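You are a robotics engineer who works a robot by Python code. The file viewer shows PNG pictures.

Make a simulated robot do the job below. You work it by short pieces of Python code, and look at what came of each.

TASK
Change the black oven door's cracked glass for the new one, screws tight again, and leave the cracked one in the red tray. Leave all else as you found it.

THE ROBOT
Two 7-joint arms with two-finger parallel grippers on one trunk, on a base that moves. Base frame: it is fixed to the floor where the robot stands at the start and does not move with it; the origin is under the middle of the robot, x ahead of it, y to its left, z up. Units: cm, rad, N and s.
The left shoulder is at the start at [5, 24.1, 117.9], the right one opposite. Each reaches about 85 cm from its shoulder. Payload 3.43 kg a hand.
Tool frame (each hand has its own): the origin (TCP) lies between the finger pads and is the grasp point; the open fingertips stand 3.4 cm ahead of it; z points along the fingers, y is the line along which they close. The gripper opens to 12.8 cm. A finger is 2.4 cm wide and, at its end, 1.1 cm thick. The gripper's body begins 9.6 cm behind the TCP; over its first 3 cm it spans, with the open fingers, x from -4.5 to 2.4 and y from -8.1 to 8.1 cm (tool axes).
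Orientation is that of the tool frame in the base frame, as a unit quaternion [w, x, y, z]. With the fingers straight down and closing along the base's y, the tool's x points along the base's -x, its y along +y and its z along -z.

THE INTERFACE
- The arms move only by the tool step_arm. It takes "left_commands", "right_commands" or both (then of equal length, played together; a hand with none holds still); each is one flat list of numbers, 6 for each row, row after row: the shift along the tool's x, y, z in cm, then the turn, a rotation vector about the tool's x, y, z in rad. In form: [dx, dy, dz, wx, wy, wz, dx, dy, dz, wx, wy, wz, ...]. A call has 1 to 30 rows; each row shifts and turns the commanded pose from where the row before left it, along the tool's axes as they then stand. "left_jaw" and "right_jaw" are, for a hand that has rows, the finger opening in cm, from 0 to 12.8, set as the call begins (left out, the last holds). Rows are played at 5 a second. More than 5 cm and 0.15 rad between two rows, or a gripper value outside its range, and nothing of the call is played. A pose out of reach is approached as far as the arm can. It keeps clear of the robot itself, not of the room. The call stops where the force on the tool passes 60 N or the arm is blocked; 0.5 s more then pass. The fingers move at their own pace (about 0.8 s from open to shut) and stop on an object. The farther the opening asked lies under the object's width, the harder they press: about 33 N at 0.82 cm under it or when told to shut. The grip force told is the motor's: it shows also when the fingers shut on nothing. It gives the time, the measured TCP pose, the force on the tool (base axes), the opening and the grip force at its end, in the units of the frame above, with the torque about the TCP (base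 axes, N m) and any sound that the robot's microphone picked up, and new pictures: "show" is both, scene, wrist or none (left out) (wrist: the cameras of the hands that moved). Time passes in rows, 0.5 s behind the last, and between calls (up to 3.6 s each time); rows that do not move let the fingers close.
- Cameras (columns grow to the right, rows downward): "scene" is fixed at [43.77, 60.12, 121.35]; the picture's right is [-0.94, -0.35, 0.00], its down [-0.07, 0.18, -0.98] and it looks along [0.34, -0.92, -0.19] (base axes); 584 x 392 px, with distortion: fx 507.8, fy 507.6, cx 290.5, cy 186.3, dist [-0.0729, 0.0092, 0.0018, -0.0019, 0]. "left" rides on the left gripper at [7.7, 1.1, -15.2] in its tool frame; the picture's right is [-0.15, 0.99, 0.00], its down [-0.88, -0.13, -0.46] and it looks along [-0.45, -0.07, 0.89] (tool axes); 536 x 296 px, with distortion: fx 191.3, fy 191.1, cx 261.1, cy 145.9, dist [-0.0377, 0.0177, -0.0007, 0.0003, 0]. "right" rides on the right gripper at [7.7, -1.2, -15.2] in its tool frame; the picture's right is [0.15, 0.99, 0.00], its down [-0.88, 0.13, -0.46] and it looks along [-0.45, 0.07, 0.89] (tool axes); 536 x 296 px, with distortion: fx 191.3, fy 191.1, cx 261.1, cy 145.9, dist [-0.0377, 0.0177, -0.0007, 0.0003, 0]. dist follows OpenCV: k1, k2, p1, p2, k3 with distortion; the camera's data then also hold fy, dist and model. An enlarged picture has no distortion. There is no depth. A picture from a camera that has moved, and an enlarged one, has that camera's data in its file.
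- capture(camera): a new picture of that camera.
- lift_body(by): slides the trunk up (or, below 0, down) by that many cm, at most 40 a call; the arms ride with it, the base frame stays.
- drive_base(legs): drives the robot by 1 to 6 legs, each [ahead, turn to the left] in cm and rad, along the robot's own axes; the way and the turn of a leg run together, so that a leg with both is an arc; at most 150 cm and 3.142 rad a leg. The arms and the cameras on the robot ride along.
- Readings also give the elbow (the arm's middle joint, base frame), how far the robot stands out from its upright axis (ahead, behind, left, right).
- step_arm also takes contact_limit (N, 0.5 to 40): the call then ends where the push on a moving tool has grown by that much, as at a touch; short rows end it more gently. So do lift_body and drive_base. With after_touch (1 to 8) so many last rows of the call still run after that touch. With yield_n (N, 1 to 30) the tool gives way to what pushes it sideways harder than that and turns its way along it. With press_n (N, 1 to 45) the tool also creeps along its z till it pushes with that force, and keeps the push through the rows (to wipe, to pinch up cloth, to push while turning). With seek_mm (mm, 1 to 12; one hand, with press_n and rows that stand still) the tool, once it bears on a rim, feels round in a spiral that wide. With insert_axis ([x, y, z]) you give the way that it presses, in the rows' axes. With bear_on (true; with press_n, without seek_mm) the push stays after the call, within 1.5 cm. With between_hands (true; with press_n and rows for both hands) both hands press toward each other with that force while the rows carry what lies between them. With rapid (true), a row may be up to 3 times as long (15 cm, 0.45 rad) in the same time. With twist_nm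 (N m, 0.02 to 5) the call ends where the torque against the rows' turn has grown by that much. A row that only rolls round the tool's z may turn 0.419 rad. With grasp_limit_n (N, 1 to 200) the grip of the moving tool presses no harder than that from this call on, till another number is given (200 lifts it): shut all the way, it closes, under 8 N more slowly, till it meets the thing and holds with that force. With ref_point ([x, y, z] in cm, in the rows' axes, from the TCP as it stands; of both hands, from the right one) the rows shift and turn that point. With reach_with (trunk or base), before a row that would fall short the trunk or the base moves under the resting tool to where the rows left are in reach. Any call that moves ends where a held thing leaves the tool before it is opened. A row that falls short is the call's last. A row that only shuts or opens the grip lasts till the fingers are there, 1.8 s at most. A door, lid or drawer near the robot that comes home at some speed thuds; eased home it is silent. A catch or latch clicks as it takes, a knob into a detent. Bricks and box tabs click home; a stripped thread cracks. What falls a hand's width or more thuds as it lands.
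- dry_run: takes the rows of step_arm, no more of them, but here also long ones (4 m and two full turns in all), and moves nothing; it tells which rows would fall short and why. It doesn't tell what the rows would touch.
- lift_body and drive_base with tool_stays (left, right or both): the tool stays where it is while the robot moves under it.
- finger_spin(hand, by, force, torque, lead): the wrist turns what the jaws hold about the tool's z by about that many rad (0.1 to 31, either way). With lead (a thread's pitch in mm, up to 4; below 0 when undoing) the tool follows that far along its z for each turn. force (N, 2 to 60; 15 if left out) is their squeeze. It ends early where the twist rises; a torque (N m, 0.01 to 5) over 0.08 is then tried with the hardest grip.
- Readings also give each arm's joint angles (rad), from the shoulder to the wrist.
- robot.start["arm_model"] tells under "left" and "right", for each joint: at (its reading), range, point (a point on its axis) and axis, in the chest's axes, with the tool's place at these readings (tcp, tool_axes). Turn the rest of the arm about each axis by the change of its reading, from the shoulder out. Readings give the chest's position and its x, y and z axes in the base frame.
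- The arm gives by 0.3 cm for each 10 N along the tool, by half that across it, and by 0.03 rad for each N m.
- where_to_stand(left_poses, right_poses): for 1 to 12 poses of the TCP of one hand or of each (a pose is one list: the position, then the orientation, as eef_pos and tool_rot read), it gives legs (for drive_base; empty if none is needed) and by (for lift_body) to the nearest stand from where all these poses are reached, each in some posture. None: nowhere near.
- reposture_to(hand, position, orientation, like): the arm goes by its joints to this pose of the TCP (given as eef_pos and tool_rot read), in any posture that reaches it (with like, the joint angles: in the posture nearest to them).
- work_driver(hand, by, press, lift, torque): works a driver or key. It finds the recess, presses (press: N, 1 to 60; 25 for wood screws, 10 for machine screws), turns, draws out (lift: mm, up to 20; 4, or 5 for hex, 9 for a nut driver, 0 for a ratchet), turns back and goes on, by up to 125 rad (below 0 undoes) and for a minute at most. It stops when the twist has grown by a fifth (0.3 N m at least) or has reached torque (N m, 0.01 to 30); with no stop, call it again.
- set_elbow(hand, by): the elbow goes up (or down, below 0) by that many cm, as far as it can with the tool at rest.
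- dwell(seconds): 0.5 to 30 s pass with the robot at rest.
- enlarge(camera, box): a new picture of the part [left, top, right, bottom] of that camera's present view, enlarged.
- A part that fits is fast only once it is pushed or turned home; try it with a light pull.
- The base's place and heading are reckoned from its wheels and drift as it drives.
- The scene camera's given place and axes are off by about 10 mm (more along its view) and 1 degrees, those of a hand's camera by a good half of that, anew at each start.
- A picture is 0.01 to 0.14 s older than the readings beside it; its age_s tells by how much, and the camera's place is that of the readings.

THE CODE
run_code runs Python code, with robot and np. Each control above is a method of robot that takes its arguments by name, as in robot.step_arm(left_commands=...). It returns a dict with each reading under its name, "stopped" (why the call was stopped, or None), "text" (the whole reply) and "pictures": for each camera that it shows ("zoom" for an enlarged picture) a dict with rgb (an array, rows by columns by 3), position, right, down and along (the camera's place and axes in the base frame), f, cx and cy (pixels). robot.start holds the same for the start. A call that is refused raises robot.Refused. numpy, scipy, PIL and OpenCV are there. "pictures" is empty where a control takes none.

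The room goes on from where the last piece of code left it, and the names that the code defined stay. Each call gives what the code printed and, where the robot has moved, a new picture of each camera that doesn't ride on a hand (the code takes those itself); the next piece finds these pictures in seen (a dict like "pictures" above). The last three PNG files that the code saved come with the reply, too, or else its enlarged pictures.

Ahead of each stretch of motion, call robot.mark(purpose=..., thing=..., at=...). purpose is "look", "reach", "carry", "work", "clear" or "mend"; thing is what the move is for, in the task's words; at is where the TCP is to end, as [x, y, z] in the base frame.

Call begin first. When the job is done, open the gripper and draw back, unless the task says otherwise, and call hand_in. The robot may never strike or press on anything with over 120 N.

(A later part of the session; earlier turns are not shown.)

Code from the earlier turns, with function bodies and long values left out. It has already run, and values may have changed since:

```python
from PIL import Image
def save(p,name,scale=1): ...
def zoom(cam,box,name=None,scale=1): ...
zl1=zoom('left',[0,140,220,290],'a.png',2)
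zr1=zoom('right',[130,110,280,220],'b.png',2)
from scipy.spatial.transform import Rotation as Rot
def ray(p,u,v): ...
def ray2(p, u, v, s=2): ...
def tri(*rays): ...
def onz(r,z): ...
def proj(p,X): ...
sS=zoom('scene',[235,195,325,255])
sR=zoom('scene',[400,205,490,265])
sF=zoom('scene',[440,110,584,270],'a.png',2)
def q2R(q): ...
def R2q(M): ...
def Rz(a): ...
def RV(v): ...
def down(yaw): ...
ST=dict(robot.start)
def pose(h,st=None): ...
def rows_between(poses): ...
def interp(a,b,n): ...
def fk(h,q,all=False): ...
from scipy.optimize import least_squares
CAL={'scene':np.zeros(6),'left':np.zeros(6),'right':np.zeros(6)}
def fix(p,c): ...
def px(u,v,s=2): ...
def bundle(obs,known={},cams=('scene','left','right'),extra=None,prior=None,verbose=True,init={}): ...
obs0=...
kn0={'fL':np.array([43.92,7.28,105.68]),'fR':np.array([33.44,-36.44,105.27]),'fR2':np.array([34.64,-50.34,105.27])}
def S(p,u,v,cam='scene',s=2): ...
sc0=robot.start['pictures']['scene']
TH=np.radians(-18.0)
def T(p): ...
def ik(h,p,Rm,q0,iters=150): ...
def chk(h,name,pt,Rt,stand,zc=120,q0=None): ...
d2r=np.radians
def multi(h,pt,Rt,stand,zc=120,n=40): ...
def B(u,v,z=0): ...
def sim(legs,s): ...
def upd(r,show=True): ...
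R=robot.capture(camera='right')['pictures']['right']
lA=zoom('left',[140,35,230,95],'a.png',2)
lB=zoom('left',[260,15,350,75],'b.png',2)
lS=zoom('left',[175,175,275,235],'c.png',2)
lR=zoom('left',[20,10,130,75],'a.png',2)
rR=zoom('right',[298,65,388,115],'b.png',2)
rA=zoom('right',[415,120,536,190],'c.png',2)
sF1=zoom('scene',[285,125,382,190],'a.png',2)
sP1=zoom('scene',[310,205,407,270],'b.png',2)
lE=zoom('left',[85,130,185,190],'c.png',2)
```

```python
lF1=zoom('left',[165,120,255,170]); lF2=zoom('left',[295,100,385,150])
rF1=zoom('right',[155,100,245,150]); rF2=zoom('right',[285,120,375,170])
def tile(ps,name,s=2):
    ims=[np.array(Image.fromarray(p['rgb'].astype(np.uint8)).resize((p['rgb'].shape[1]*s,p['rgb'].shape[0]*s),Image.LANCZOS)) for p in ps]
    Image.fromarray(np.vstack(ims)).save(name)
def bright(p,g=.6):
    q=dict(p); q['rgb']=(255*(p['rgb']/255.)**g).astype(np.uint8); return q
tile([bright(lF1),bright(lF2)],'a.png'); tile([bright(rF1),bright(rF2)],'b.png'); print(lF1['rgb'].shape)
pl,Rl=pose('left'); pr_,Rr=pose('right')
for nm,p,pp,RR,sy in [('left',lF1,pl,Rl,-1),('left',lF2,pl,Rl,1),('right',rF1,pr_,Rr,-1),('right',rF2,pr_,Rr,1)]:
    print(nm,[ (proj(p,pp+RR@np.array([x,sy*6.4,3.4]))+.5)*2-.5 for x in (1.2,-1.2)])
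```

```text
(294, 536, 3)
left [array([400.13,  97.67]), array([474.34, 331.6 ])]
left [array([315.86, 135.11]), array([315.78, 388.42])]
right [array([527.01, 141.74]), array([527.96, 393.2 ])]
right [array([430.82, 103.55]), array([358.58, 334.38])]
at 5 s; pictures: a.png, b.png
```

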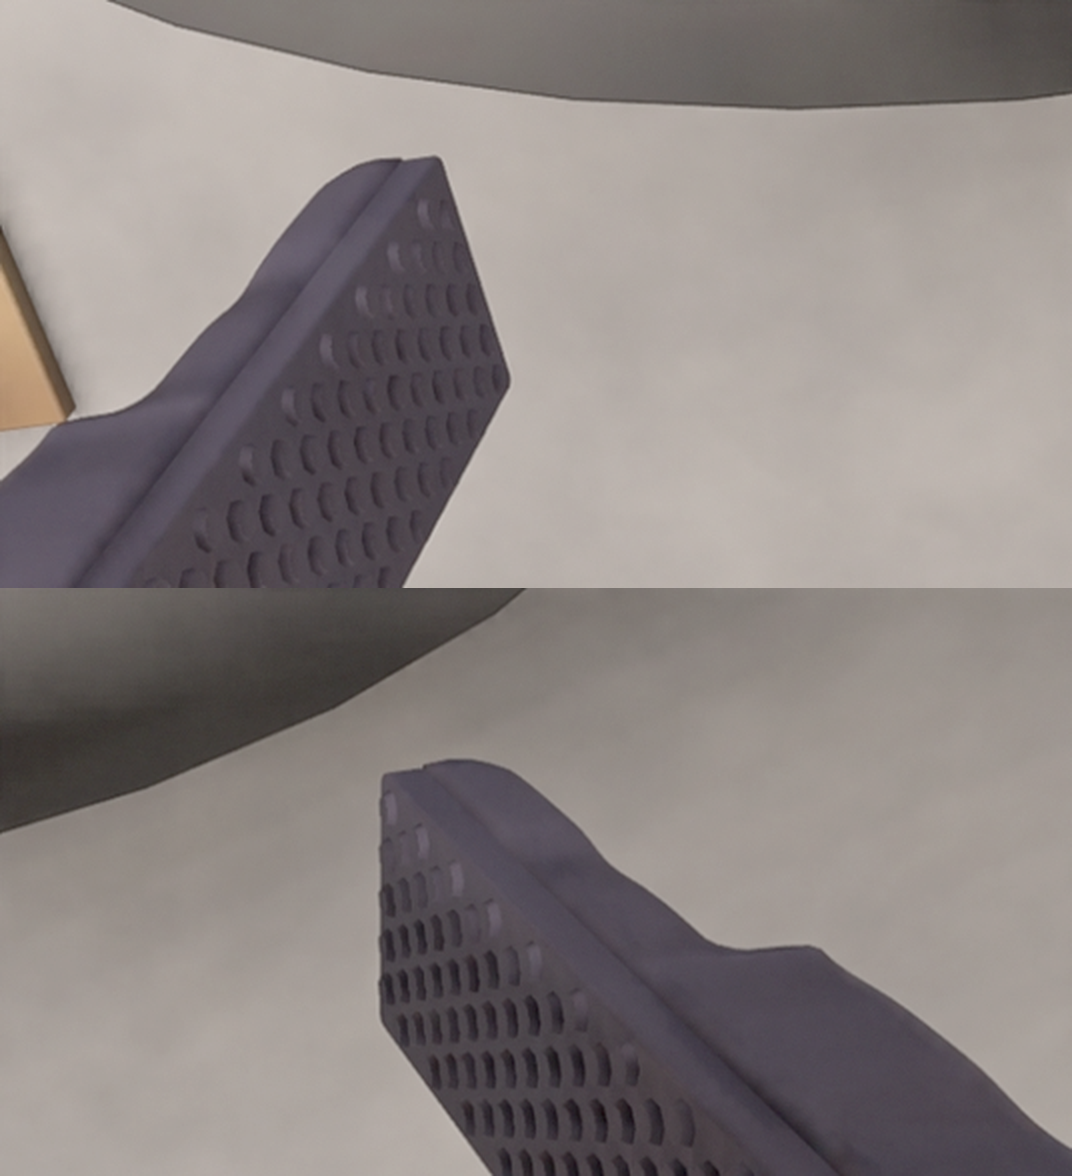

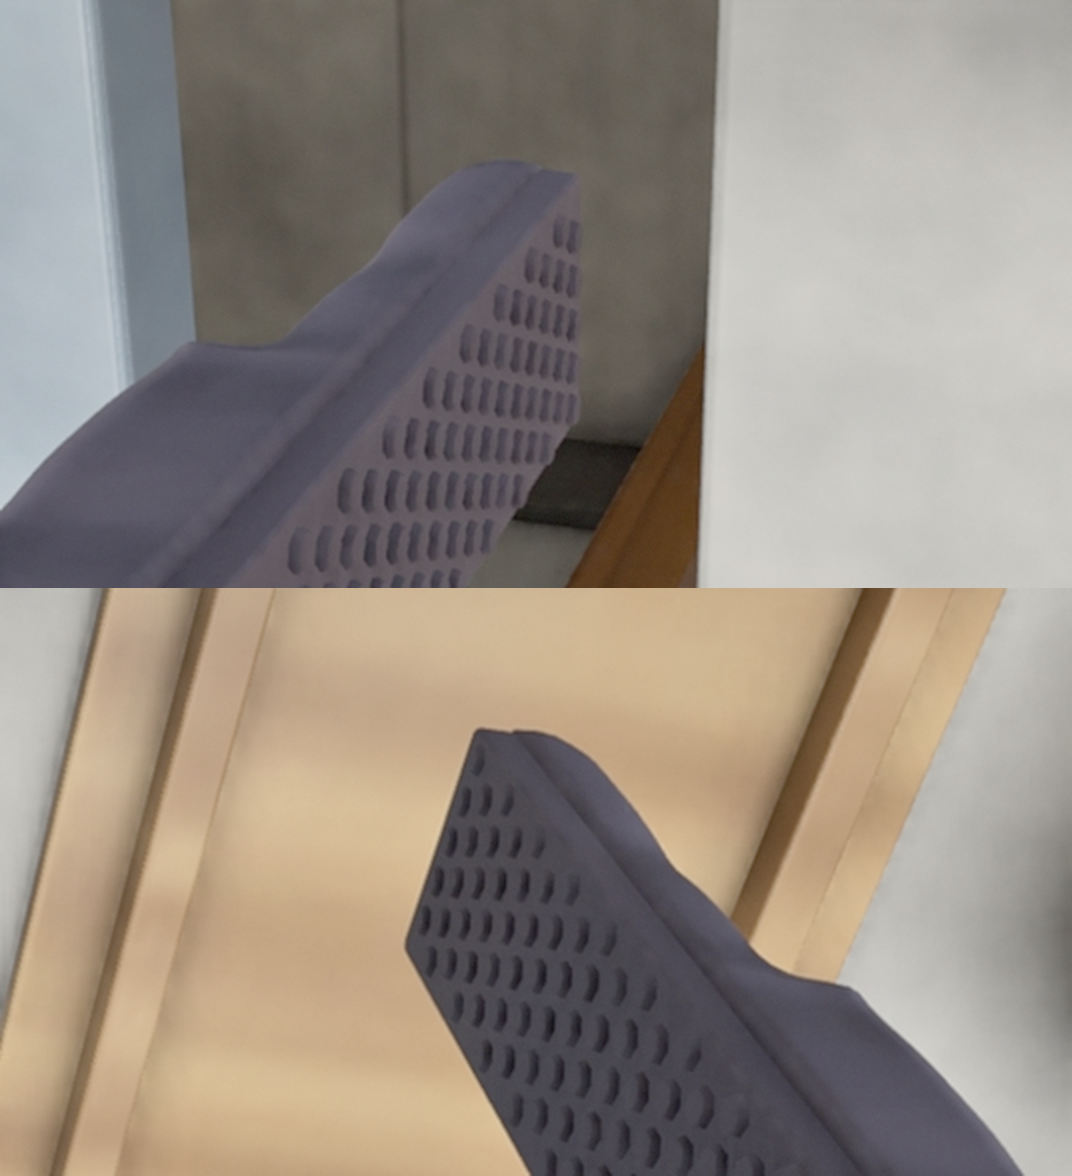

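```python
# general fit: obs=(point,cam,epoch,pic,pixel,sigma). Epoch transforms map that epoch's reckoned frame to world (=epoch 1). The scene camera belongs to epoch 0.
EP={0:np.zeros(3),1:np.zeros(3)}; PIV=np.array([30.,-21,0])
def e2w(e,X): return Rz(e[2])@(np.array(X)-PIV)+PIV+[e[0],e[1],0]
def w2e(e,X): return Rz(-e[2])@(np.array(X)-PIV-[e[0],e[1],0])+PIV
def fixe(p,c,e):
    q=fix(p,c); q['position']=e2w(e,q['position'])
    for k in('right','down','along'): q[k]=Rz(e[2])@q[k]
    return q
FING=np.array([1.2,6.4,3.4])
def lite(p): return {k:v for k,v in p.items() if k!='rgb'}
def bundle2(obs,fing,free_ep=(0,),extra=None,verbose=1.0):
    cams=('scene','left','right'); names=sorted({o[0] for o in obs})
    X0=[PT[n] if n in PT else tri(*[ray(fixe(o[3],o[1],EP[o[2]]),*o[4]) for o in obs if o[0]==n])[0] for n in names]
    pr={'scene':np.array([1,1,1.5,.017,.017,.017]),'left':np.array([.4,.4,.6,.008,.008,.008]),'right':np.array([.4,.4,.6,.008,.008,.008])}
    n0=18+3*len(free_ep)+3
    def un(x):
        C={c:x[6*i:6*i+6] for i,c in enumerate(cams)}; E=dict(EP); E.update({e:x[18+3*i:21+3*i] for i,e in enumerate(free_ep)})
        return C,E,x[n0-3:n0],{n:x[n0+3*i:n0+3*i+3] for i,n in enumerate(names)}
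    def res(x,det=None):
        C,E,F,P=un(x); r=[]; cache={}
        def cam(o):
            k=id(o[3])
            if k not in cache: cache[k]=fixe(o[3],C[o[1]],E[o[2]])
            return cache[k]
        def one(nm,o,X):
            f=cam(o); e=(proj(f,X)-o[4])/f['f']*np.linalg.norm(X-f['position'])
            if det is not None and np.abs(e*10).max()>det: print('  ',nm,o[1],o[2],e*10,'mm')
            r.extend(e/o[5])
        for o in obs: one(o[0],o,P[o[0]])
        for o in fing:
            (pp,RR,ep,sg,off)=o[0]; one('finger%s'%(sg,),o,e2w(E[ep],pp+RR@(np.array(sg)*F+off)))
        for c in cams: r.extend(C[c]/pr[c])
        for e in free_ep: r.extend(E[e]/[1,1,.02])
        r.extend((F-[1.2,6.4,3.4])/.05)
        if extra: r.extend(extra(P))
        return np.array(r)
    s=least_squares(res,np.concatenate([CAL[c] for c in cams]+[EP[e] for e in free_ep]+[FING]+X0),loss='soft_l1',x_scale='jac')
    res(s.x,verbose); C,E,F,P=un(s.x); CAL.update(C); EP.update(E); PT.update(P); FING[:]=F
    for k in C: print(k,C[k][:3],np.degrees(C[k][3:]))
    print('ep',{e:(E[e][:2],round(np.degrees(E[e][2]),2)) for e in free_ep},'finger',F,'cost',s.cost)
PT={}
OBS=[(o[0],o[1],0,o[2],o[3],(o[4] if len(o)>4 else .05)*(1 if o[1]=='scene' else 1.5)) for o in obs0 if o[0] not in kn0]
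def add(cam,ep,p,sig=.03,**kw):
    for n,uv in kw.items(): OBS.append((n,cam,ep,p,px(*uv),sig))
add('scene',0,sP1,screwL=(342,378),screwR=(988,161),pinL=(268,402),pinR=(1043,140),plFL=(79,406),plNL=(391,487),plFR=(924,128),winFR=(806,194),winNR=(1002,231),winFL=(351,346),crack=(656,350))
add('left',1,lA,screwR=(439,306),pinR=(318,317),plNR=(205,99),plFR=(337,522),winNR=(598,134),winFR=(665,425))
add('left',1,lB,screwL=(581,366),pinL=(712,352),plNL=(783,104),plFL=(754,565),winFL=(386,532),crack=(8,418))
add('right',1,rA,screwR=(316,263),pinR=(238,246),plNR=(275,105),plFR=(105,346),plFL=(1033,528),winNR=(478,197),winFL=(871,456),crack=(684,317))
add('left',1,lR,b1=(628,273),b2=(377,321),rl1=(750,111),rl2=(183,223),restC2=(123,249))
add('right',1,rR,b1=(694,357),b2=(384,308),rl1=(955,259),rl2=(260,151),restC=(1011,264),restC2=(83,115))
add('left',1,lS,sig=.05,tip=(124,297),hole=(851,320)); add('scene',0,sS,sig=.05,tip=(947,294),hole=(280,340))
add('left',1,lE,sig=.05,rl3=(292,349),rl4=(329,346)); add('scene',0,sP1,sig=.05,rl3=(789,112),rl4=(770,118))
O=np.zeros(3); FOB=[]
for cam,pic,pp,RR,sy,a,b in [('left',lF1,pl,Rl,-1,(440,154),(512,380)),('left',lF2,pl,Rl,1,(383,184),(381,432)),('right',rF1,pr_,Rr,-1,(577,172),(579,420)),('right',rF2,pr_,Rr,1,(477,138),(405,358))]:
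    FOB+= [((pp,RR,1,(1,sy,1),O),cam,1,pic,px(*a),.02),((pp,RR,1,(-1,sy,1),O),cam,1,pic,px(*b),.02)]
FOB+=[((pl,Rl,1,(-1,-1,1),O),'scene',0,sF1,px(711,545),.05),((pl,Rl,1,(1,-1,1),O),'scene',0,sF1,px(832,557),.05),((pl,Rl,1,(1,1,1),O),'scene',0,sF1,px(378,657),.05)]
a0=pose('left',robot.start); b0=pose('right',robot.start)
FOB+=[((*a0,0,(0,1,1),np.array([0,1.1,0])),'scene',0,sF,px(543,701),.12),((*b0,0,(0,1,1),np.array([0,1.1,0])),'scene',0,sF,px(868,389),.12)]
bundle2(OBS,FOB,verbose=.5)
for n in PT: print(n,T(PT[n]))
```

```text
screwR left 0 [-0.57  0.45] mm
   doorNR right 0 [ 0.33 -0.84] mm
   doorNL left 0 [0.02 0.76] mm
   b1 left 0 [0.23 1.03] mm
   b1 right 0 [-0.01 -1.23] mm
   b2 left 0 [2.45 2.01] mm
   restC left 0 [-0.56  0.4 ] mm
   restC right 0 [ 0.49 -1.13] mm
   tabC scene 0 [-0.92 -0.53] mm
   tabC right 0 [ 0.54 -2.17] mm
   winFL scene 0 [-0.56 -0.44] mm
   crack scene 0 [-0.75  0.22] mm
   crack left 1 [-1.04 -0.27] mm
   finger(1, -1, 1) scene 0 [-0.63 -0.04] mm
   finger(0, 1, 1) scene 0 [-1.77 -0.39] mm
scene [-0.15 -0.23  1.65] [ 0.45 -0.29 -0.27]
left [-0.22 -0.49  0.09] [-0.13 -0.65  0.12]
right [-0.49 -0.31 -0.31] [-0.19  0.11 -0.06]
ep {0: (array([ 0.09, -0.03]), np.float64(0.06))} finger [1.18 6.49 3.4 ] cost 27.863027849770738
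b1 [ 64.95 -38.24  89.66]
b2 [ 64.94 -43.24  89.65]
crack [ 71.4  -12.39  94.76]
doorNL [63.4   4.18 93.77]
doorNR [ 61.41 -29.79  93.65]
hole [102.99 -16.55  91.4 ]
pinL [72.08 -2.5  96.03]
pinR [ 70.7  -24.46  95.99]
plFL [75.01 -1.79 95.6 ]
plFR [ 73.5  -25.47  95.61]
plNL [69.27 -1.43 95.54]
plNR [ 67.79 -25.11  95.58]
restC [ 63.   -33.25  88.55]
restC2 [ 62.97 -48.24  88.53]
rl1 [ 62.99 -34.79  89.56]
rl2 [ 63.   -45.75  89.59]
rl3 [ 87.9  -46.78  89.7 ]
rl4 [ 87.92 -45.89  89.73]
screwL [71.97 -4.29 96.02]
screwR [ 70.82 -22.66  95.98]
tabC [ 58.55 -63.37  88.01]
tip [102.03 -35.56  88.77]
trayC [ 95.68 -38.57  91.32]
winFL [73.71 -7.08 95.64]
winFR [ 72.91 -20.1   95.57]
winNR [ 69.08 -19.84  95.61]
at 5 s; pictures: none, as the robot has not moved
```

```python
def W(p,cam,u,v,ep=None,s=2):
    if ep is None: ep=0 if cam=='scene' else CUR
    return ray(fixe(p,cam,EP[ep]),*px(u,v,s))
CUR=1
def plane(r1,r2): n=np.cross(r1[1],r2[1]); n/=np.linalg.norm(n); return r1[0],n
def line2(pa,pb):
    d=np.cross(pa[1],pb[1]); d/=np.linalg.norm(d); X=np.linalg.lstsq(np.array([pa[1],pb[1]]),np.array([pa[1]@pa[0],pb[1]@pb[0]]),rcond=None)[0]; return X,d
def along(line,r):
    X,d=line; o,e=r; t=np.linalg.lstsq(np.array([d,-e]).T,o-X,rcond=None)[0]; Pq=X+d*t[0]; return Pq,np.linalg.norm(Pq-(o+e*t[1]))
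ln=line2(plane(W(lS,'left',124,297),W(lS,'left',830,270)),plane(W(sS,'scene',947,294),W(sS,'scene',450,391)))
tip=along(ln,W(lS,'left',124,297))[0]; butt=along(ln,W(lS,'left',908,267))[0]; dd=(tip-butt)/np.linalg.norm(tip-butt)
print(T(tip),T(butt),T(dd),np.linalg.norm(tip-butt))
for u,v in [(499,281),(520,228),(520,331),(540,224),(540,336),(597,226),(597,331),(640,217),(640,338),(700,205),(700,342),(770,202),(770,342),(835,198),(835,339),(875,197),(875,338)]:
    X,r_=along(ln,W(lS,'left',u,v)); print((u,v),'from butt %.2f r %.2f z %.2f'%((X-butt)@dd,r_,X[2]))
for u,v in [(580,300),(590,428),(440,312),(440,478),(280,340),(280,505)]:
    X,r_=along(ln,W(sS,'scene',u,v)); print('scene',(u,v),'from butt %.2f r %.2f'%((X-butt)@dd,r_))
print('table', tri(W(sR,'scene',598,581),(PT['restC'],np.array([0,0,1.])))[0])
sS1=zoom('scene',[245,210,305,245],'a.png',2)
```

```text
[102.1  -35.59  88.73] [102.85 -15.15  89.97] [-0.04 -1.   -0.06] 20.488808592822878
(499, 281) from butt 10.43 r 0.04 z 89.34
(520, 228) from butt 9.90 r 1.31 z 89.37
(520, 331) from butt 9.84 r 1.18 z 89.37
(540, 224) from butt 9.37 r 1.39 z 89.40
(540, 336) from butt 9.32 r 1.32 z 89.41
(597, 226) from butt 7.88 r 1.28 z 89.49
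(597, 331) from butt 7.86 r 1.24 z 89.49
(640, 217) from butt 6.76 r 1.46 z 89.56
(640, 338) from butt 6.76 r 1.44 z 89.56
(700, 205) from butt 5.21 r 1.69 z 89.65
(700, 342) from butt 5.23 r 1.59 z 89.65
(770, 202) from butt 3.41 r 1.69 z 89.76
(770, 342) from butt 3.48 r 1.64 z 89.76
(835, 198) from butt 1.76 r 1.72 z 89.86
(835, 339) from butt 1.86 r 1.62 z 89.86
(875, 197) from butt 0.75 r 1.70 z 89.92
(875, 338) from butt 0.87 r 1.63 z 89.92
scene (580, 300) from butt 9.70 r 1.23
scene (590, 428) from butt 9.29 r 1.20
scene (440, 312) from butt 5.82 r 1.49
scene (440, 478) from butt 4.99 r 1.55
scene (280, 340) from butt 1.55 r 1.51
scene (280, 505) from butt 0.77 r 1.44
table [ 49.61 -51.09  88.11]
at 5 s; pictures: a.png
```

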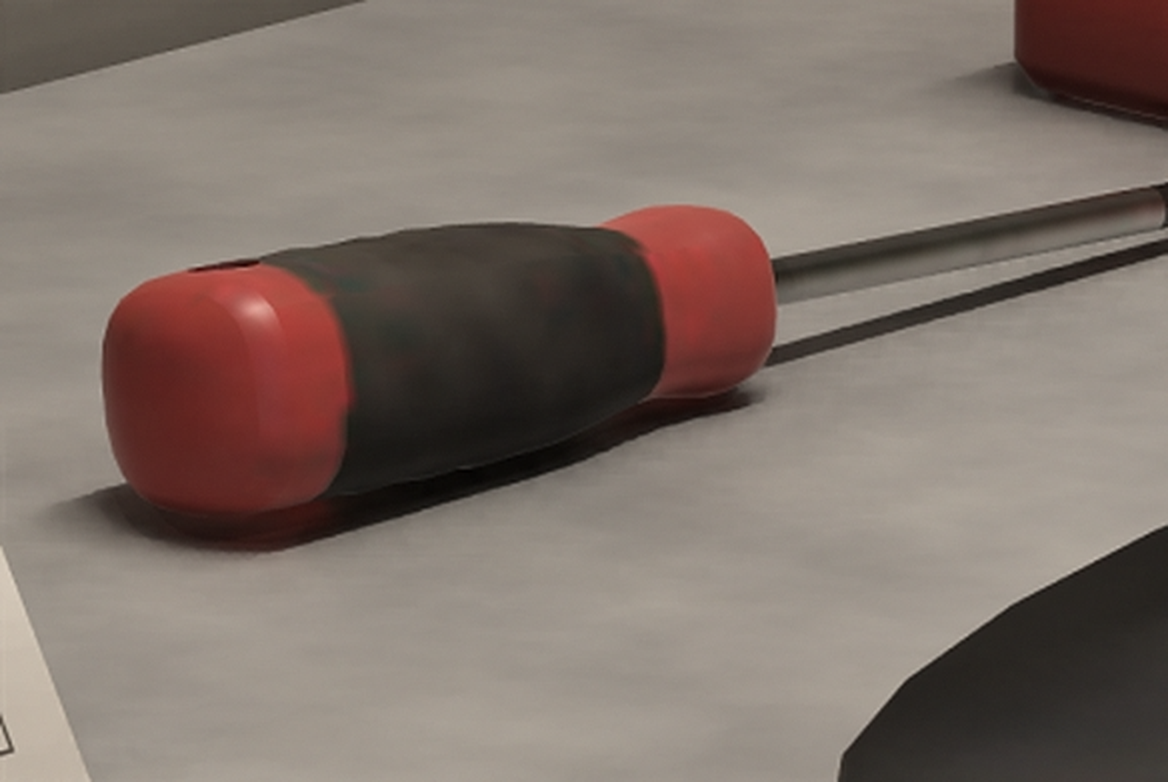

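```python
from scipy.spatial.transform import Slerp
def plan(start,way,vmax=4.0,wmax=0.12,n=None,rnd=4.0,acc=2.5):
    """smooth path through way (list of (p,R)); corners rounded; returns poses per row"""
    Ps=[start]+list(way); p=np.array([w[0] for w in Ps]); Rs=Rot.from_matrix([w[1] for w in Ps])
    seg=[max(np.linalg.norm(p[i+1]-p[i])/vmax,(Rs[i].inv()*Rs[i+1]).magnitude()/wmax,1e-3) for i in range(len(Ps)-1)]
    s=np.r_[0,np.cumsum(seg)]; sl=Slerp(s,Rs)
    def lin(t): t=min(max(t,0),s[-1]); return np.array([np.interp(t,s,p[:,k]) for k in range(3)]),sl(t)
    def at(t):
        for i in range(1,len(s)-1):
            h=min(rnd/vmax,seg[i-1]*.5,seg[i]*.5)
            if abs(t-s[i])<h:
                a,b,c=lin(s[i]-h),lin(s[i]),lin(s[i]+h); u=(t-s[i]+h)/(2*h)
                r1=Slerp([0,1],Rot.concatenate([a[1],b[1]]))(u); r2=Slerp([0,1],Rot.concatenate([b[1],c[1]]))(u)
                return (1-u)**2*a[0]+2*u*(1-u)*b[0]+u*u*c[0],Slerp([0,1],Rot.concatenate([r1,r2]))(u).as_matrix()
        q=lin(t); return q[0],q[1].as_matrix()
    N=max(n or 0,int(np.ceil(s[-1]+min(acc-1,s[-1])-1e-6)),1)
    k=np.arange(N)+.5; v=np.minimum(1,np.minimum(k,N-k)/max(acc-1,.5)*.75+.0); v=np.clip(v,.3,1); ts=np.cumsum(v)/v.sum()*s[-1]
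    return [start]+[at(t) for t in ts]
CMD={}
def cur(h): return pose(h)
def go(left=None,right=None,dry=False,vmax=4.0,wmax=0.12,rnd=4.0,hold=0,quiet=False,acc=2.5,n=None,extra={},**kw):
    W_={h:(w if isinstance(w,list) else [w]) for h,w in(('left',left),('right',right)) if w is not None}
    N=max([n or 0]+[len(plan(cur(h),w,vmax,wmax,rnd=rnd,acc=acc))-1 for h,w in W_.items()])
    args={h+'_commands':rows_between(plan(cur(h),w,vmax,wmax,N,rnd,acc))+[0.]*6*hold for h,w in W_.items()}
    for h in extra: args[h+'_commands']+=list(extra[h])
    if dry: print(N,'rows:',robot.dry_run(**args)['text']); return
    r=upd(robot.step_arm(**args,**kw),False)
    rep(r,{h:w[-1] for h,w in W_.items()}); return r
def rep(r,tg={}):
    print('t',r['t'],'stopped:',r['stopped'],'| chest',T(r['chest position']))
    for h in('left','right'):
        p,Rm=pose(h); s='%s T%s w %.2f grip %.1f F%s M%s q%s'%(h,T(p),r[h+'_width'],r[h+'_grip_force'],T(r[h+'_ft_force']),T(r[h+'_moment']),np.array(r[h+'_joint angles']))
        if h in tg: s+=' err %s %s deg'%(T(p-tg[h][0]),np.degrees(T(Rot.from_matrix(Rm@tg[h][1].T).as_rotvec())))
        print(s)
    known=('t:','left_','right_','trunk','robot x','stands','chest')
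    for l in r['text'].split('\n'):
        if l.strip() and not l.startswith(known): print('  >',l)
RT=Rz(TH)
def frame(x,z):
    z=np.array(z,float);z/=np.linalg.norm(z); x=np.array(x,float);x-=z*(x@z);x/=np.linalg.norm(x); return np.array([x,np.cross(z,x),z]).T
def DN(deg=0): return RT@down(d2r(-90+deg))   # fingers down, closing along the table's depth, camera on the left
# driver grasp
zg=RT@np.array([np.sin(d2r(10)),0,-np.cos(d2r(10))]); zg=zg-dd*(zg@dd); Rg=frame(-dd,zg)
col=butt+dd*8.4; pg=col-Rg[:,2]*2.95; pre=pg-Rg[:,2]*4.0
dh=RT@np.array([0,-1,-1])/2**.5; HL=B(75,-8,115); RHL=frame(RT@[0,1,-1.],dh); RHR=frame(-dh,RT@[0,1,-1.]); HR=HL+dh*5.1-RHR[:,2]*2.95
print(T(pg),T(pre))
mid=(B(90,-30,104),Rot.from_matrix([pose('right')[1],Rg]).mean([1,3]).as_matrix())
go(right=[mid,(pre,Rg)],left=[(HL-dh*11,RHL)],dry=True)
go(right=[mid,(pre,Rg),(pg,Rg)],dry=True)
```

```text
[102.02 -23.69  92.36] [101.32 -23.9   96.29]
17 rows: right hand would fall short: row 13, 14, 15, 16, 17 (row 13: joint 1, 2 at its end (1 is at the shoulder); short by 2.0 cm and 0.052 rad; another posture of the arm reaches the last pose; with reach_with the robot looks for a place from which the rows are in reach)
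18 rows: right hand would fall short: row 13, 14, 15, 16, 17, 18 (row 13: joint 1, 2 at its end (1 is at the shoulder); short by 2.0 cm and 0.052 rad; another posture of the arm reaches the last pose; with reach_with the robot looks for a place from which the rows are in reach)
at 5 s; pictures: scene
```

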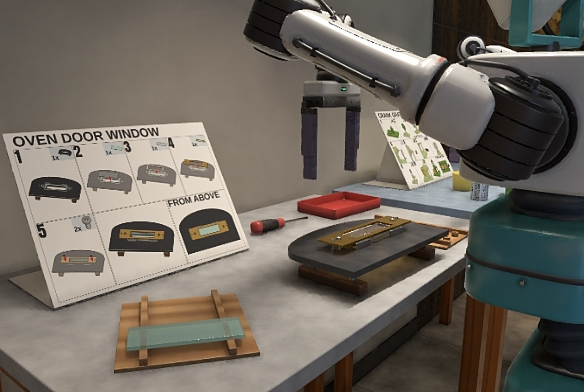

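```python
def chest(): return np.array(ST['chest position']),np.array(ST['chest axes'],float).T
def ikb(h,p,Rm,q0):
    c,A=chest(); return ik(h,A.T@(p-c),A.T@Rm,q0)
def fkb(h,q):
    c,A=chest(); p,Rm,P,_=fk(h,q,True); return c+A@p,A@Rm,(A@P.T).T+c
via=B(92,-28,106); q1,e,er=ikb('right',via,Rg,[1.75,.3,-1.8,1.3,-1.4,1.3,-.6]); print(q1,e,er)
q0=np.array(ST['right_joint angles'])
for t in np.linspace(0,1,9):
    p,Rm,P=fkb('right',q0+(q1-q0)*t); print(round(t,2),'tcp',T(p),'z',T(Rm[:,2]),'elbow',T(P[3]),'wrist',T(P[5]))
```

```text
[ 1.93  0.54 -1.77  1.36 -1.36  1.46 -0.73] 0.0005661042156898696 1.1032143578357191e-05
0.0 tcp [ 68.08 -54.93 108.53] z [-0.  0. -1.] elbow [ 41.87 -65.73 122.1 ] wrist [ 68.09 -54.95 132.13]
0.12 tcp [ 69.49 -54.87 105.25] z [ 0.03  0.18 -0.98] elbow [ 41.52 -66.04 117.67] wrist [ 68.75 -59.2  128.43]
0.25 tcp [ 72.24 -52.4  102.13] z [ 0.05  0.35 -0.94] elbow [ 43.4  -65.57 113.57] wrist [ 71.06 -60.54 124.25]
0.38 tcp [ 75.89 -47.84 100.01] z [ 0.04  0.46 -0.89] elbow [ 47.16 -64.33 110.75] wrist [ 74.9  -58.75 120.92]
0.5 tcp [ 79.66 -41.96  99.24] z [ 0.01  0.52 -0.86] elbow [ 52.09 -62.35 109.89] wrist [ 79.42 -54.18 119.42]
0.62 tcp [ 82.97 -35.87  99.61] z [-0.02  0.5  -0.86] elbow [ 57.29 -59.75 111.34] wrist [ 83.47 -47.76 119.99]
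0.75 tcp [ 85.77 -30.84 100.73] z [-0.02  0.42 -0.91] elbow [ 61.78 -56.63 115.03] wrist [ 86.25 -40.67 122.18]
0.88 tcp [ 88.6  -27.99 102.59] z [ 0.04  0.26 -0.96] elbow [ 64.75 -53.12 120.53] wrist [ 87.59 -34.17 125.35]
1.0 tcp [ 91.99 -28.   106.  ] z [ 0.18  0.05 -0.98] elbow [ 65.59 -49.36 127.13] wrist [ 87.85 -29.25 129.2 ]
at 5 s; pictures: none, as the robot has not moved
```

```python
for via in (B(92,-30,110),B(90,-34,112),B(94,-28,108)):
  for g in ([1.3,.3,-1.4,1.3,-1.6,1.8,-.6],[1.55,.3,-1.6,1.3,-1.5,1.6,-.6],[1.75,.3,-1.8,1.3,-1.4,1.3,-.6]):
    q1,e,er=ikb('right',via,Rg,g)
    tr=[fkb('right',q0+(q1-q0)*t) for t in np.linspace(0,1,17)]
    low=[min((p+Rm@[0,s*7.5,3.4])[2] for s in(-1,1)) for p,Rm,P in tr]; i=int(np.argmin(low))
    print(T(via),q1,'%.2f'%e,'lowest fingertip %.1f at'%low[i],T(tr[i][0]),'min tcp %.1f'%min(t[0][2] for t in tr),'min dist left %.1f'%min(np.linalg.norm((t[0]-pose('left')[0])[:2]) for t in tr))
```

```text
[ 92. -30. 110.] [ 1.67  0.54 -1.22  1.31 -1.68  1.82 -0.77] 0.00 lowest fingertip 95.4 at [ 79.02 -48.65 100.44] min tcp 100.4 min dist left 22.9
[ 92. -30. 110.] [ 1.82  0.57 -1.48  1.31 -1.5   1.68 -0.77] 0.00 lowest fingertip 95.4 at [ 77.37 -48.68 100.77] min tcp 100.6 min dist left 22.7
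[ 92. -30. 110.] [ 1.99  0.56 -1.75  1.31 -1.32  1.54 -0.79] 0.00 lowest fingertip 95.2 at [ 77.72 -45.91 100.71] min tcp 100.7 min dist left 21.2
[ 90. -34. 112.] [ 1.69  0.65 -1.18  1.39 -1.64  1.87 -0.8 ] 0.00 lowest fingertip 97.1 at [ 77.72 -49.99 102.18] min tcp 102.2 min dist left 25.3
[ 90. -34. 112.] [ 1.86  0.68 -1.45  1.39 -1.48  1.73 -0.8 ] 0.00 lowest fingertip 96.9 at [ 76.31 -49.82 102.3 ] min tcp 102.3 min dist left 25.3
[ 90. -34. 112.] [ 2.04  0.68 -1.74  1.39 -1.31  1.59 -0.82] 0.00 lowest fingertip 96.6 at [ 76.74 -47.21 102.13] min tcp 102.1 min dist left 23.9
[ 94. -28. 108.] [ 1.65  0.46 -1.24  1.22 -1.72  1.77 -0.79] 0.00 lowest fingertip 93.8 at [ 80.1  -48.09  98.84] min tcp 98.8 min dist left 22.6
[ 94. -28. 108.] [ 1.79  0.48 -1.5   1.22 -1.53  1.63 -0.79] 0.00 lowest fingertip 93.9 at [ 80.35 -45.47  99.  ] min tcp 99.0 min dist left 22.1
[ 94. -28. 108.] [ 1.94  0.48 -1.76  1.22 -1.34  1.5  -0.8 ] 0.00 lowest fingertip 93.8 at [ 78.49 -45.37  99.28] min tcp 99.1 min dist left 20.4
at 5 s; pictures: none, as the robot has not moved
```

```python
via=B(90,-34,112)
robot.mark(purpose='reach',thing='screwdriver',at=[float(x) for x in pg])
r=upd(robot.reposture_to(hand='right',position=[float(x) for x in via],orientation=R2q(Rg),like=[1.86,0.68,-1.45,1.39,-1.48,1.73,-0.8]),False); rep(r,{'right':(via,Rg)})
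go(right=[(pre-Rg[:,2]*3,Rg),(pre,Rg),(pg,Rg)],left=[(HL-dh*11,RHL)],dry=True)
```

```text
t 9.4 stopped: None | chest [ 34.69 -10.95 117.8 ]
left T[ 78.65 -11.42 109.09] w 12.79 grip 0.0 F[-0.35 -0.22 -0.7 ] M[-0.    0.01  0.  ] q[ 2.    0.18 -1.66  1.45  1.99 -1.61  1.26]
right T[ 89.99 -33.94 112.02] w 12.80 grip 0.0 F[ 0.22  0.28 -0.1 ] M[-0.01  0.04  0.02] q[ 1.86  0.68 -1.45  1.4  -1.48  1.73 -0.8 ] err [-0.01  0.06  0.02] [-0.05 -0.1   0.21] deg
16 rows: every row is in reach
at 9 s; pictures: scene
```

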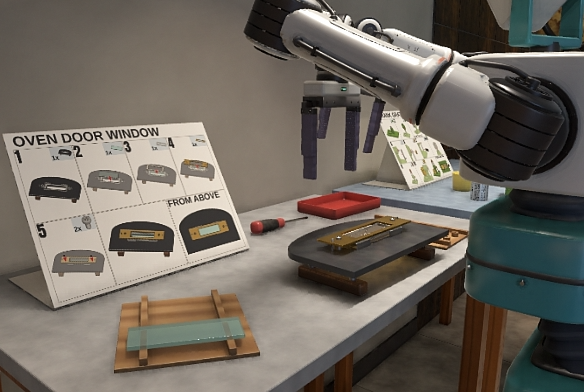

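```python
R2=robot.capture(camera='right')['pictures']['right']
def zat(cam,X,half=45,name=None,scale=2,ep=None):
    """enlarge round the world point X"""
    p=robot.capture(camera=cam)['pictures'][cam] if cam!='scene' else sc0
    if ep is None: ep=0 if cam=='scene' else CUR
    u,v=proj(fixe(p,cam,EP[ep]),X); H,Wd=p['rgb'].shape[:2]; hh=half*H/Wd
    u=min(max(u,half),Wd-half); v=min(max(v,hh),H-hh)
    return zoom(cam,[int(round(u-half)),int(round(v-hh)),int(round(u+half)),int(round(v+hh))],name,scale)
r2A=zat('right',PT['screwR']*.8+PT['screwL']*.2,55,'a.png')
go(right=[(pre-Rg[:,2]*3,Rg),(pre,Rg)],left=[(HL-dh*11,RHL)],right_jaw=4.4,left_jaw=5.0)
r3=zat('right',butt+dd*9,110,'b.png')
s3=zat('scene',col+[0,0,2],49,'c.png')
```

```text
t 12.9 stopped: None | chest [ 34.66 -10.86 117.83]
left T[ 75.16   0.03 122.76] w 5.05 grip 0.1 F[-0.82 -0.06 -0.8 ] M[ 0.01  0.   -0.01] q[ 1.76  0.9  -1.09  1.78  2.25 -1.46 -0.47] err [ 0.16  0.25 -0.02] [-0.21 -0.18  0.  ] deg
right T[101.4  -24.02  96.18] w 4.39 grip 0.0 F[ 0.25 -0.76 -0.4 ] M[-0.02 -0.02 -0.02] q[ 1.59  0.18 -1.55  0.72 -1.62  1.43 -0.98] err [ 0.08 -0.12 -0.11] [-0.1   0.14 -0.46] deg
  > left joints allow a turn about the tool's z of: [2.793, -3.84]
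  > right joints allow a turn about the tool's z of: [4.014, -1.92]
at 13 s; pictures: scene, a.png, b.png, c.png
```

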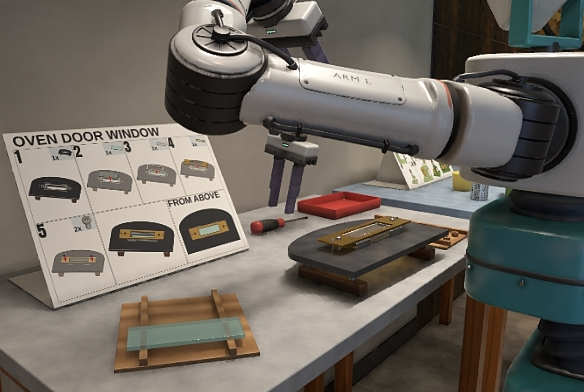

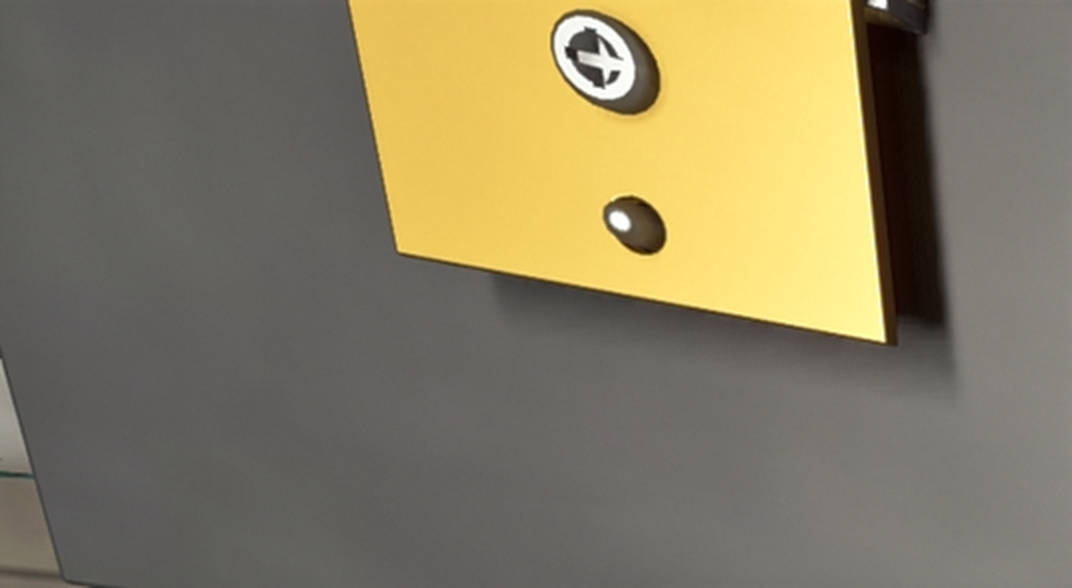

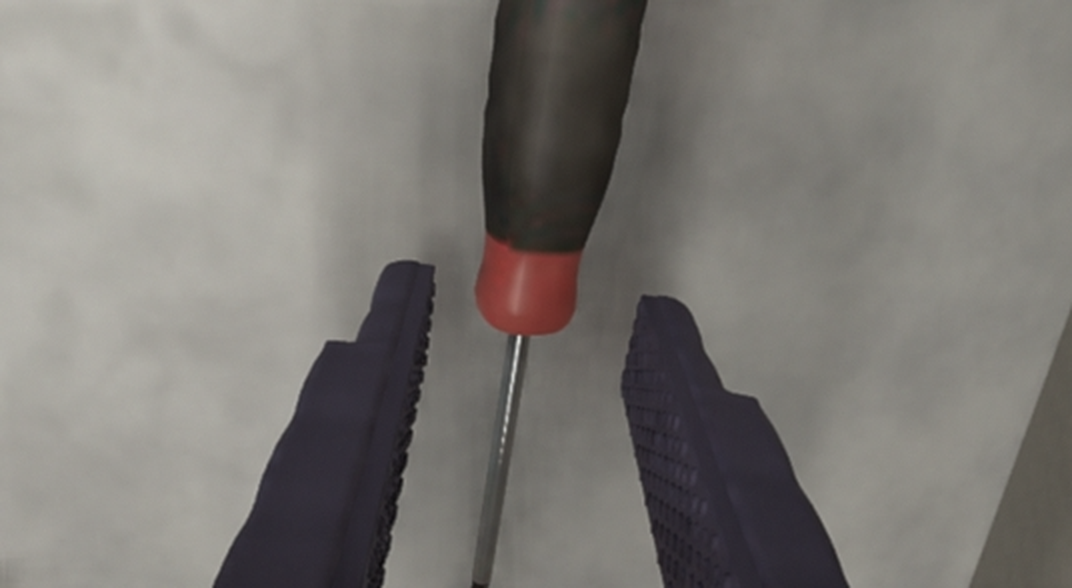

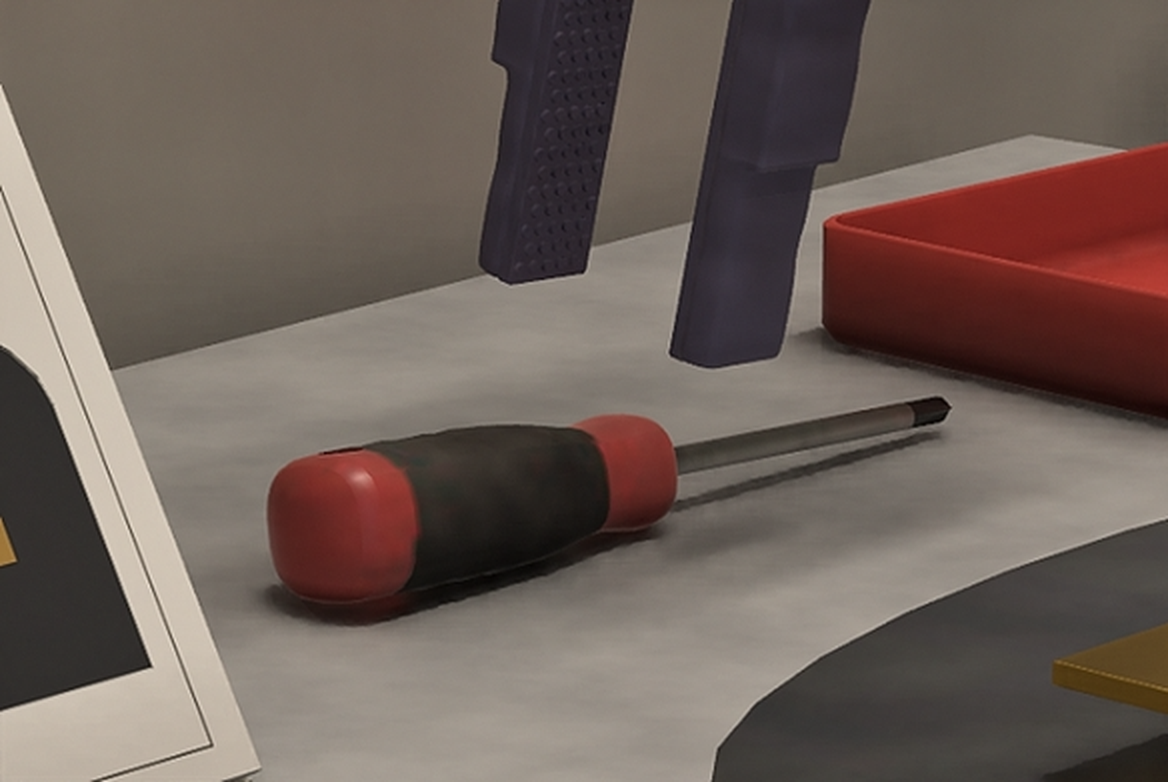

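```python
add('right',1,r2A,screwR=(594,58),pinR=(619,220),plNR=(397,253),plFR=(886,341),doorNR=(63,581))
pr_,Rr=pose('right'); o=np.array([0,-(6.4-ST['right_width']/2),0])
FOB+=[((pr_,Rr,1,(1,1,1),o),'scene',0,s3,px(508,285),.05),((pr_,Rr,1,(-1,1,1),o),'scene',0,s3,px(585,274),.05),((pr_,Rr,1,(1,-1,1),-o),'scene',0,s3,px(668,356),.05),
      ((pr_,Rr,1,(1,-1,1),-o),'right',1,r3,px(434,264),.03),((pr_,Rr,1,(1,1,1),o),'right',1,r3,px(642,295),.03)]
bundle2(OBS,FOB,verbose=.7)
for n in ('screwL','screwR','pinR','tip','b1','b2'): print(n,T(PT[n]))
ln=line2(plane(W(r3,'right',481,585),W(r3,'right',562,60)),plane(W(s3,'scene',951,408),W(s3,'scene',490,500)))
c1=along(ln,W(lS,'left',499,281)); print(T(c1[0]),c1[1],T(ln[1]))
print('old',T(butt+dd*10.43))
```

```text
doorNR left 0 [-1.08 -0.46] mm
   doorNR right 0 [ 0.79 -1.35] mm
   doorNL left 0 [0.02 1.14] mm
   b1 left 0 [0.09 0.81] mm
   b1 right 0 [ 0.8  -1.89] mm
   b2 left 0 [2.17 1.62] mm
   restC scene 0 [-0.91 -0.07] mm
   restC right 0 [ 0.99 -1.68] mm
   tabC scene 0 [-1.15 -0.66] mm
   tabC right 0 [ 0.66 -2.98] mm
   crack scene 0 [-0.81  0.22] mm
   crack left 1 [-1.15 -0.27] mm
   rl3 scene 0 [ 0.85 -0.03] mm
   finger(-1, -1, 1) scene 0 [ 0.48 -0.88] mm
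   finger(0, 1, 1) scene 0 [-0.28  1.3 ] mm
   finger(0, 1, 1) scene 0 [-0.85 -0.44] mm
   finger(1, -1, 1) scene 0 [-0.81  0.28] mm
   finger(1, -1, 1) right 1 [2.67 1.06] mm
   finger(1, 1, 1) right 1 [2.19 0.74] mm
scene [-0.06 -0.61  1.46] [ 0.21 -0.44 -0.28]
left [-0.27 -0.52  0.17] [-0.21 -0.52  0.05]
right [-0.48 -0.4  -0.2 ] [-0.5   0.11 -0.14]
ep {0: (array([-0.  , -0.19]), np.float64(0.16))} finger [1.18 6.45 3.38] cost 56.410637842647716
screwL [72.01 -4.31 96.  ]
screwR [ 70.89 -22.65  95.92]
pinR [ 70.77 -24.44  95.92]
tip [102.33 -35.64  88.51]
b1 [ 65.08 -38.23  89.56]
b2 [ 65.08 -43.22  89.54]
[102.29 -25.42  89.26] 0.17763293845057687 [-0.03 -1.   -0.06]
old [102.47 -25.56  89.34]
at 13 s; pictures: none, as the robot has not moved
```

```python
r=robot.capture(camera='right'); print(r.keys()); print(r['text'])
print(r3['position'],r['pictures']['right']['position'], pr_+Rr@[7.7,-1.2,-15.2])
print(R['position'], FOB[4][0][0]+FOB[4][0][1]@[7.7,-1.2,-15.2])
```

```text
dict_keys(['stopped', 'text', 'taken', 'pictures'])
taken
[ 87.91 -46.43 111.36] [ 87.91 -46.43 111.36] [ 87.86 -46.46 111.38]
[ 40.13 -71.89 123.85] [ 40.2  -72.04 123.74]
at 13 s; pictures: none, as the robot has not moved
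```

```python
def camM(p): 
    M=np.array([p['right'],p['down'],p['along']],float).T; U,_,Vt=np.linalg.svd(M); return U@Vt
Ln=robot.capture(camera='left')['pictures']['left']
MS={'left':[],'right':[]}
for h,p,(pp,RR) in [('left',zl1,pose('left',robot.start)),('right',zr1,pose('right',robot.start)),('right',R2,None or (None,None)),('right',r3,pose('right')),('left',Ln,pose('left'))]:
    if pp is None: continue
    t=RR.T@(p['position']-pp); M=RR.T@camM(p); MS[h].append((t,M)); print(h,np.round(t,3).tolist(),np.round(M.T,4).tolist())
```

```text
left [7.648, 1.175, -15.137] [[-0.1466, 0.9892, -0.0012], [-0.8805, -0.131, -0.4556], [-0.4509, -0.0657, 0.8902]]
right [7.529, -1.031, -15.363] [[0.1463, 0.9892, -0.0024], [-0.8818, 0.1293, -0.4536], [-0.4484, 0.0685, 0.8912]]
right [7.748, -1.17, -15.176] [[0.1463, 0.9892, 0.0032], [-0.8812, 0.1318, -0.4539], [-0.4495, 0.0636, 0.891]]
left [7.723, 1.031, -15.111] [[-0.1455, 0.9894, -0.0003], [-0.8821, -0.1299, -0.4528], [-0.448, -0.0656, 0.8916]]
at 13 s; pictures: none, as the robot has not moved
```

```python
def mk(rt,al):
    rt=np.array(rt)/np.linalg.norm(rt); al=np.array(al); al=al-rt*(al@rt); al/=np.linalg.norm(al); return np.array([rt,np.cross(al,rt),al]).T
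MNT={'left':(np.array([7.7,1.14,-15.2]),mk([-.1462,.9892,0],[-.4492,-.0664,.891])),'right':(np.array([7.7,-1.16,-15.2]),mk([.1462,.9892,0],[-.4492,.0664,.891]))}
def tp(h,p):
    t,M=MNT[h]; RR=camM(p)@M.T; return np.array(p['position'])-RR@t,RR
FOB=[]
for cam,pic,sy,a,b in [('left',lF1,-1,(440,154),(512,380)),('left',lF2,1,(383,184),(381,432)),('right',rF1,-1,(577,172),(579,420)),('right',rF2,1,(477,138),(405,358))]:
    FOB+= [((*tp(cam,pic),1,(1,sy,1),O),cam,1,pic,px(*a),.02),((*tp(cam,pic),1,(-1,sy,1),O),cam,1,pic,px(*b),.02)]
a1=tp('left',lF1)
FOB+=[((*a1,1,(-1,-1,1),O),'scene',0,sF1,px(711,545),.05),((*a1,1,(1,-1,1),O),'scene',0,sF1,px(832,557),.05),((*a1,1,(1,1,1),O),'scene',0,sF1,px(378,657),.05)]
FOB+=[((*tp('left',zl1),0,(0,1,1),np.array([0,1.1,0])),'scene',0,sF,px(543,701),.12),((*tp('right',zr1),0,(0,1,1),np.array([0,1.1,0])),'scene',0,sF,px(868,389),.12)]
b1_=tp('right',r3)
FOB+=[((*b1_,1,(1,1,1),o),'scene',0,s3,px(508,285),.05),((*b1_,1,(-1,1,1),o),'scene',0,s3,px(585,274),.05),((*b1_,1,(1,-1,1),-o),'scene',0,s3,px(668,356),.05),
      ((*b1_,1,(1,-1,1),-o),'right',1,r3,px(434,264),.03),((*b1_,1,(1,1,1),o),'right',1,r3,px(642,295),.03)]
bundle2(OBS,FOB,verbose=.6)
for n in ('screwL','screwR','pinR','tip','b1','b2'): print(n,T(PT[n]))
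ln=line2(plane(W(r3,'right',481,585),W(r3,'right',562,60)),plane(W(s3,'scene',951,408),W(s3,'scene',490,500)))
c1=along(ln,W(lS,'left',499,281)); print(T(c1[0]),c1[1],T(ln[1]))
```

```text
doorNR left 0 [-1.43 -0.47] mm
   doorNR right 0 [ 0.75 -1.23] mm
   doorNL left 0 [0.03 1.37] mm
   b1 left 0 [0.24 0.81] mm
   b1 right 0 [ 0.92 -1.83] mm
   b2 left 0 [2.53 1.64] mm
   restC scene 0 [-1.   -0.09] mm
   restC right 0 [ 0.98 -1.65] mm
   trayC scene 0 [-0.35 -0.64] mm
   trayC left 0 [-0.02 -0.9 ] mm
   tabC scene 0 [-0.98 -0.59] mm
   tabC right 0 [ 0.58 -2.39] mm
   winFL scene 0 [-0.63 -0.5 ] mm
   crack scene 0 [-0.83  0.21] mm
   crack left 1 [-1.15 -0.2 ] mm
   rl3 scene 0 [ 0.71 -0.03] mm
   finger(-1, -1, 1) right 1 [-0.3 -0.7] mm
   finger(-1, -1, 1) scene 0 [ 0.27 -0.74] mm
   finger(0, 1, 1) scene 0 [-0.21  2.69] mm
   finger(0, 1, 1) scene 0 [-1.84  0.25] mm
scene [-0.3  -0.59  1.53] [ 0.19 -0.32 -0.61]
left [-0.08 -0.33  0.21] [ 0.07 -0.76  0.01]
right [-0.24 -0.33 -0.34] [-0.48 -0.11 -0.1 ]
ep {0: (array([ 0.1 , -0.19]), np.float64(0.11))} finger [1.17 6.46 3.39] cost 42.460370373343046
screwL [72.08 -4.24 96.03]
screwR [ 70.93 -22.57  96.01]
pinR [ 70.82 -24.37  96.03]
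tip [102.27 -35.61  88.52]
b1 [ 65.07 -38.16  89.75]
b2 [ 65.06 -43.14  89.75]
[102.47 -25.48  89.15] 0.07505294262809686 [-0.04 -1.   -0.06]
at 13 s; pictures: none, as the robot has not moved
```

```python
def cur(h):
    return tp(h,robot.capture(camera=h)['pictures'][h])
def grip(h,w,n=1,**kw):
    r=upd(robot.step_arm(**{h+'_commands':[0.]*6*n,h+'_jaw':w},**kw),False); rep(r); return r
DRV0=(butt.copy(),dd.copy())
pg=col+[0,0,-.1]-Rg[:,2]*2.95
go(right=(pg,Rg),contact_limit=8,vmax=2)
grip('right',0)
r4=zat('right',butt+dd*8,130,'b.png')
s4=zat('scene',col+[0,0,1],49,'c.png')
PG=cur('right'); print(T(PG[0]),T(pg))
```

```text
t 14.9 stopped: None | chest [ 34.67 -10.87 117.83]
left T[ 75.17   0.02 122.75] w 5.05 grip 0.1 F[-0.06  0.51  1.3 ] M[0.02 0.05 0.02] q[ 1.76  0.9  -1.09  1.78  2.25 -1.46 -0.47]
right T[102.17 -23.61  92.36] w 4.39 grip 0.2 F[ 0.03 -0.1  -0.1 ] M[0.01 0.   0.  ] q[ 1.53  0.14 -1.56  0.63 -1.64  1.36 -1.03] err [0.14 0.07 0.1 ] [ 0.11  0.09 -0.02] deg
  > right joints allow a turn about the tool's z of: [4.014, -1.92]
t 16.3 stopped: None | chest [ 34.66 -10.87 117.83]
left T[ 75.17   0.01 122.75] w 5.05 grip 0.1 F[-0.34  1.36 -1.3 ] M[-0.03 -0.02 -0.02] q[ 1.76  0.9  -1.09  1.78  2.25 -1.46 -0.47]
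right T[102.13 -23.74  92.37] w 2.77 grip 32.6 F[ 0.38 -0.19  0.3 ] M[-0.04  0.01  0.04] q[ 1.53  0.15 -1.56  0.65 -1.64  1.35 -1.02]
  > right joints allow a turn about the tool's z of: [4.014, -1.92]
[102.14 -23.65  92.54] [102.02 -23.69  92.26]
at 16 s; pictures: scene, b.png, c.png
```

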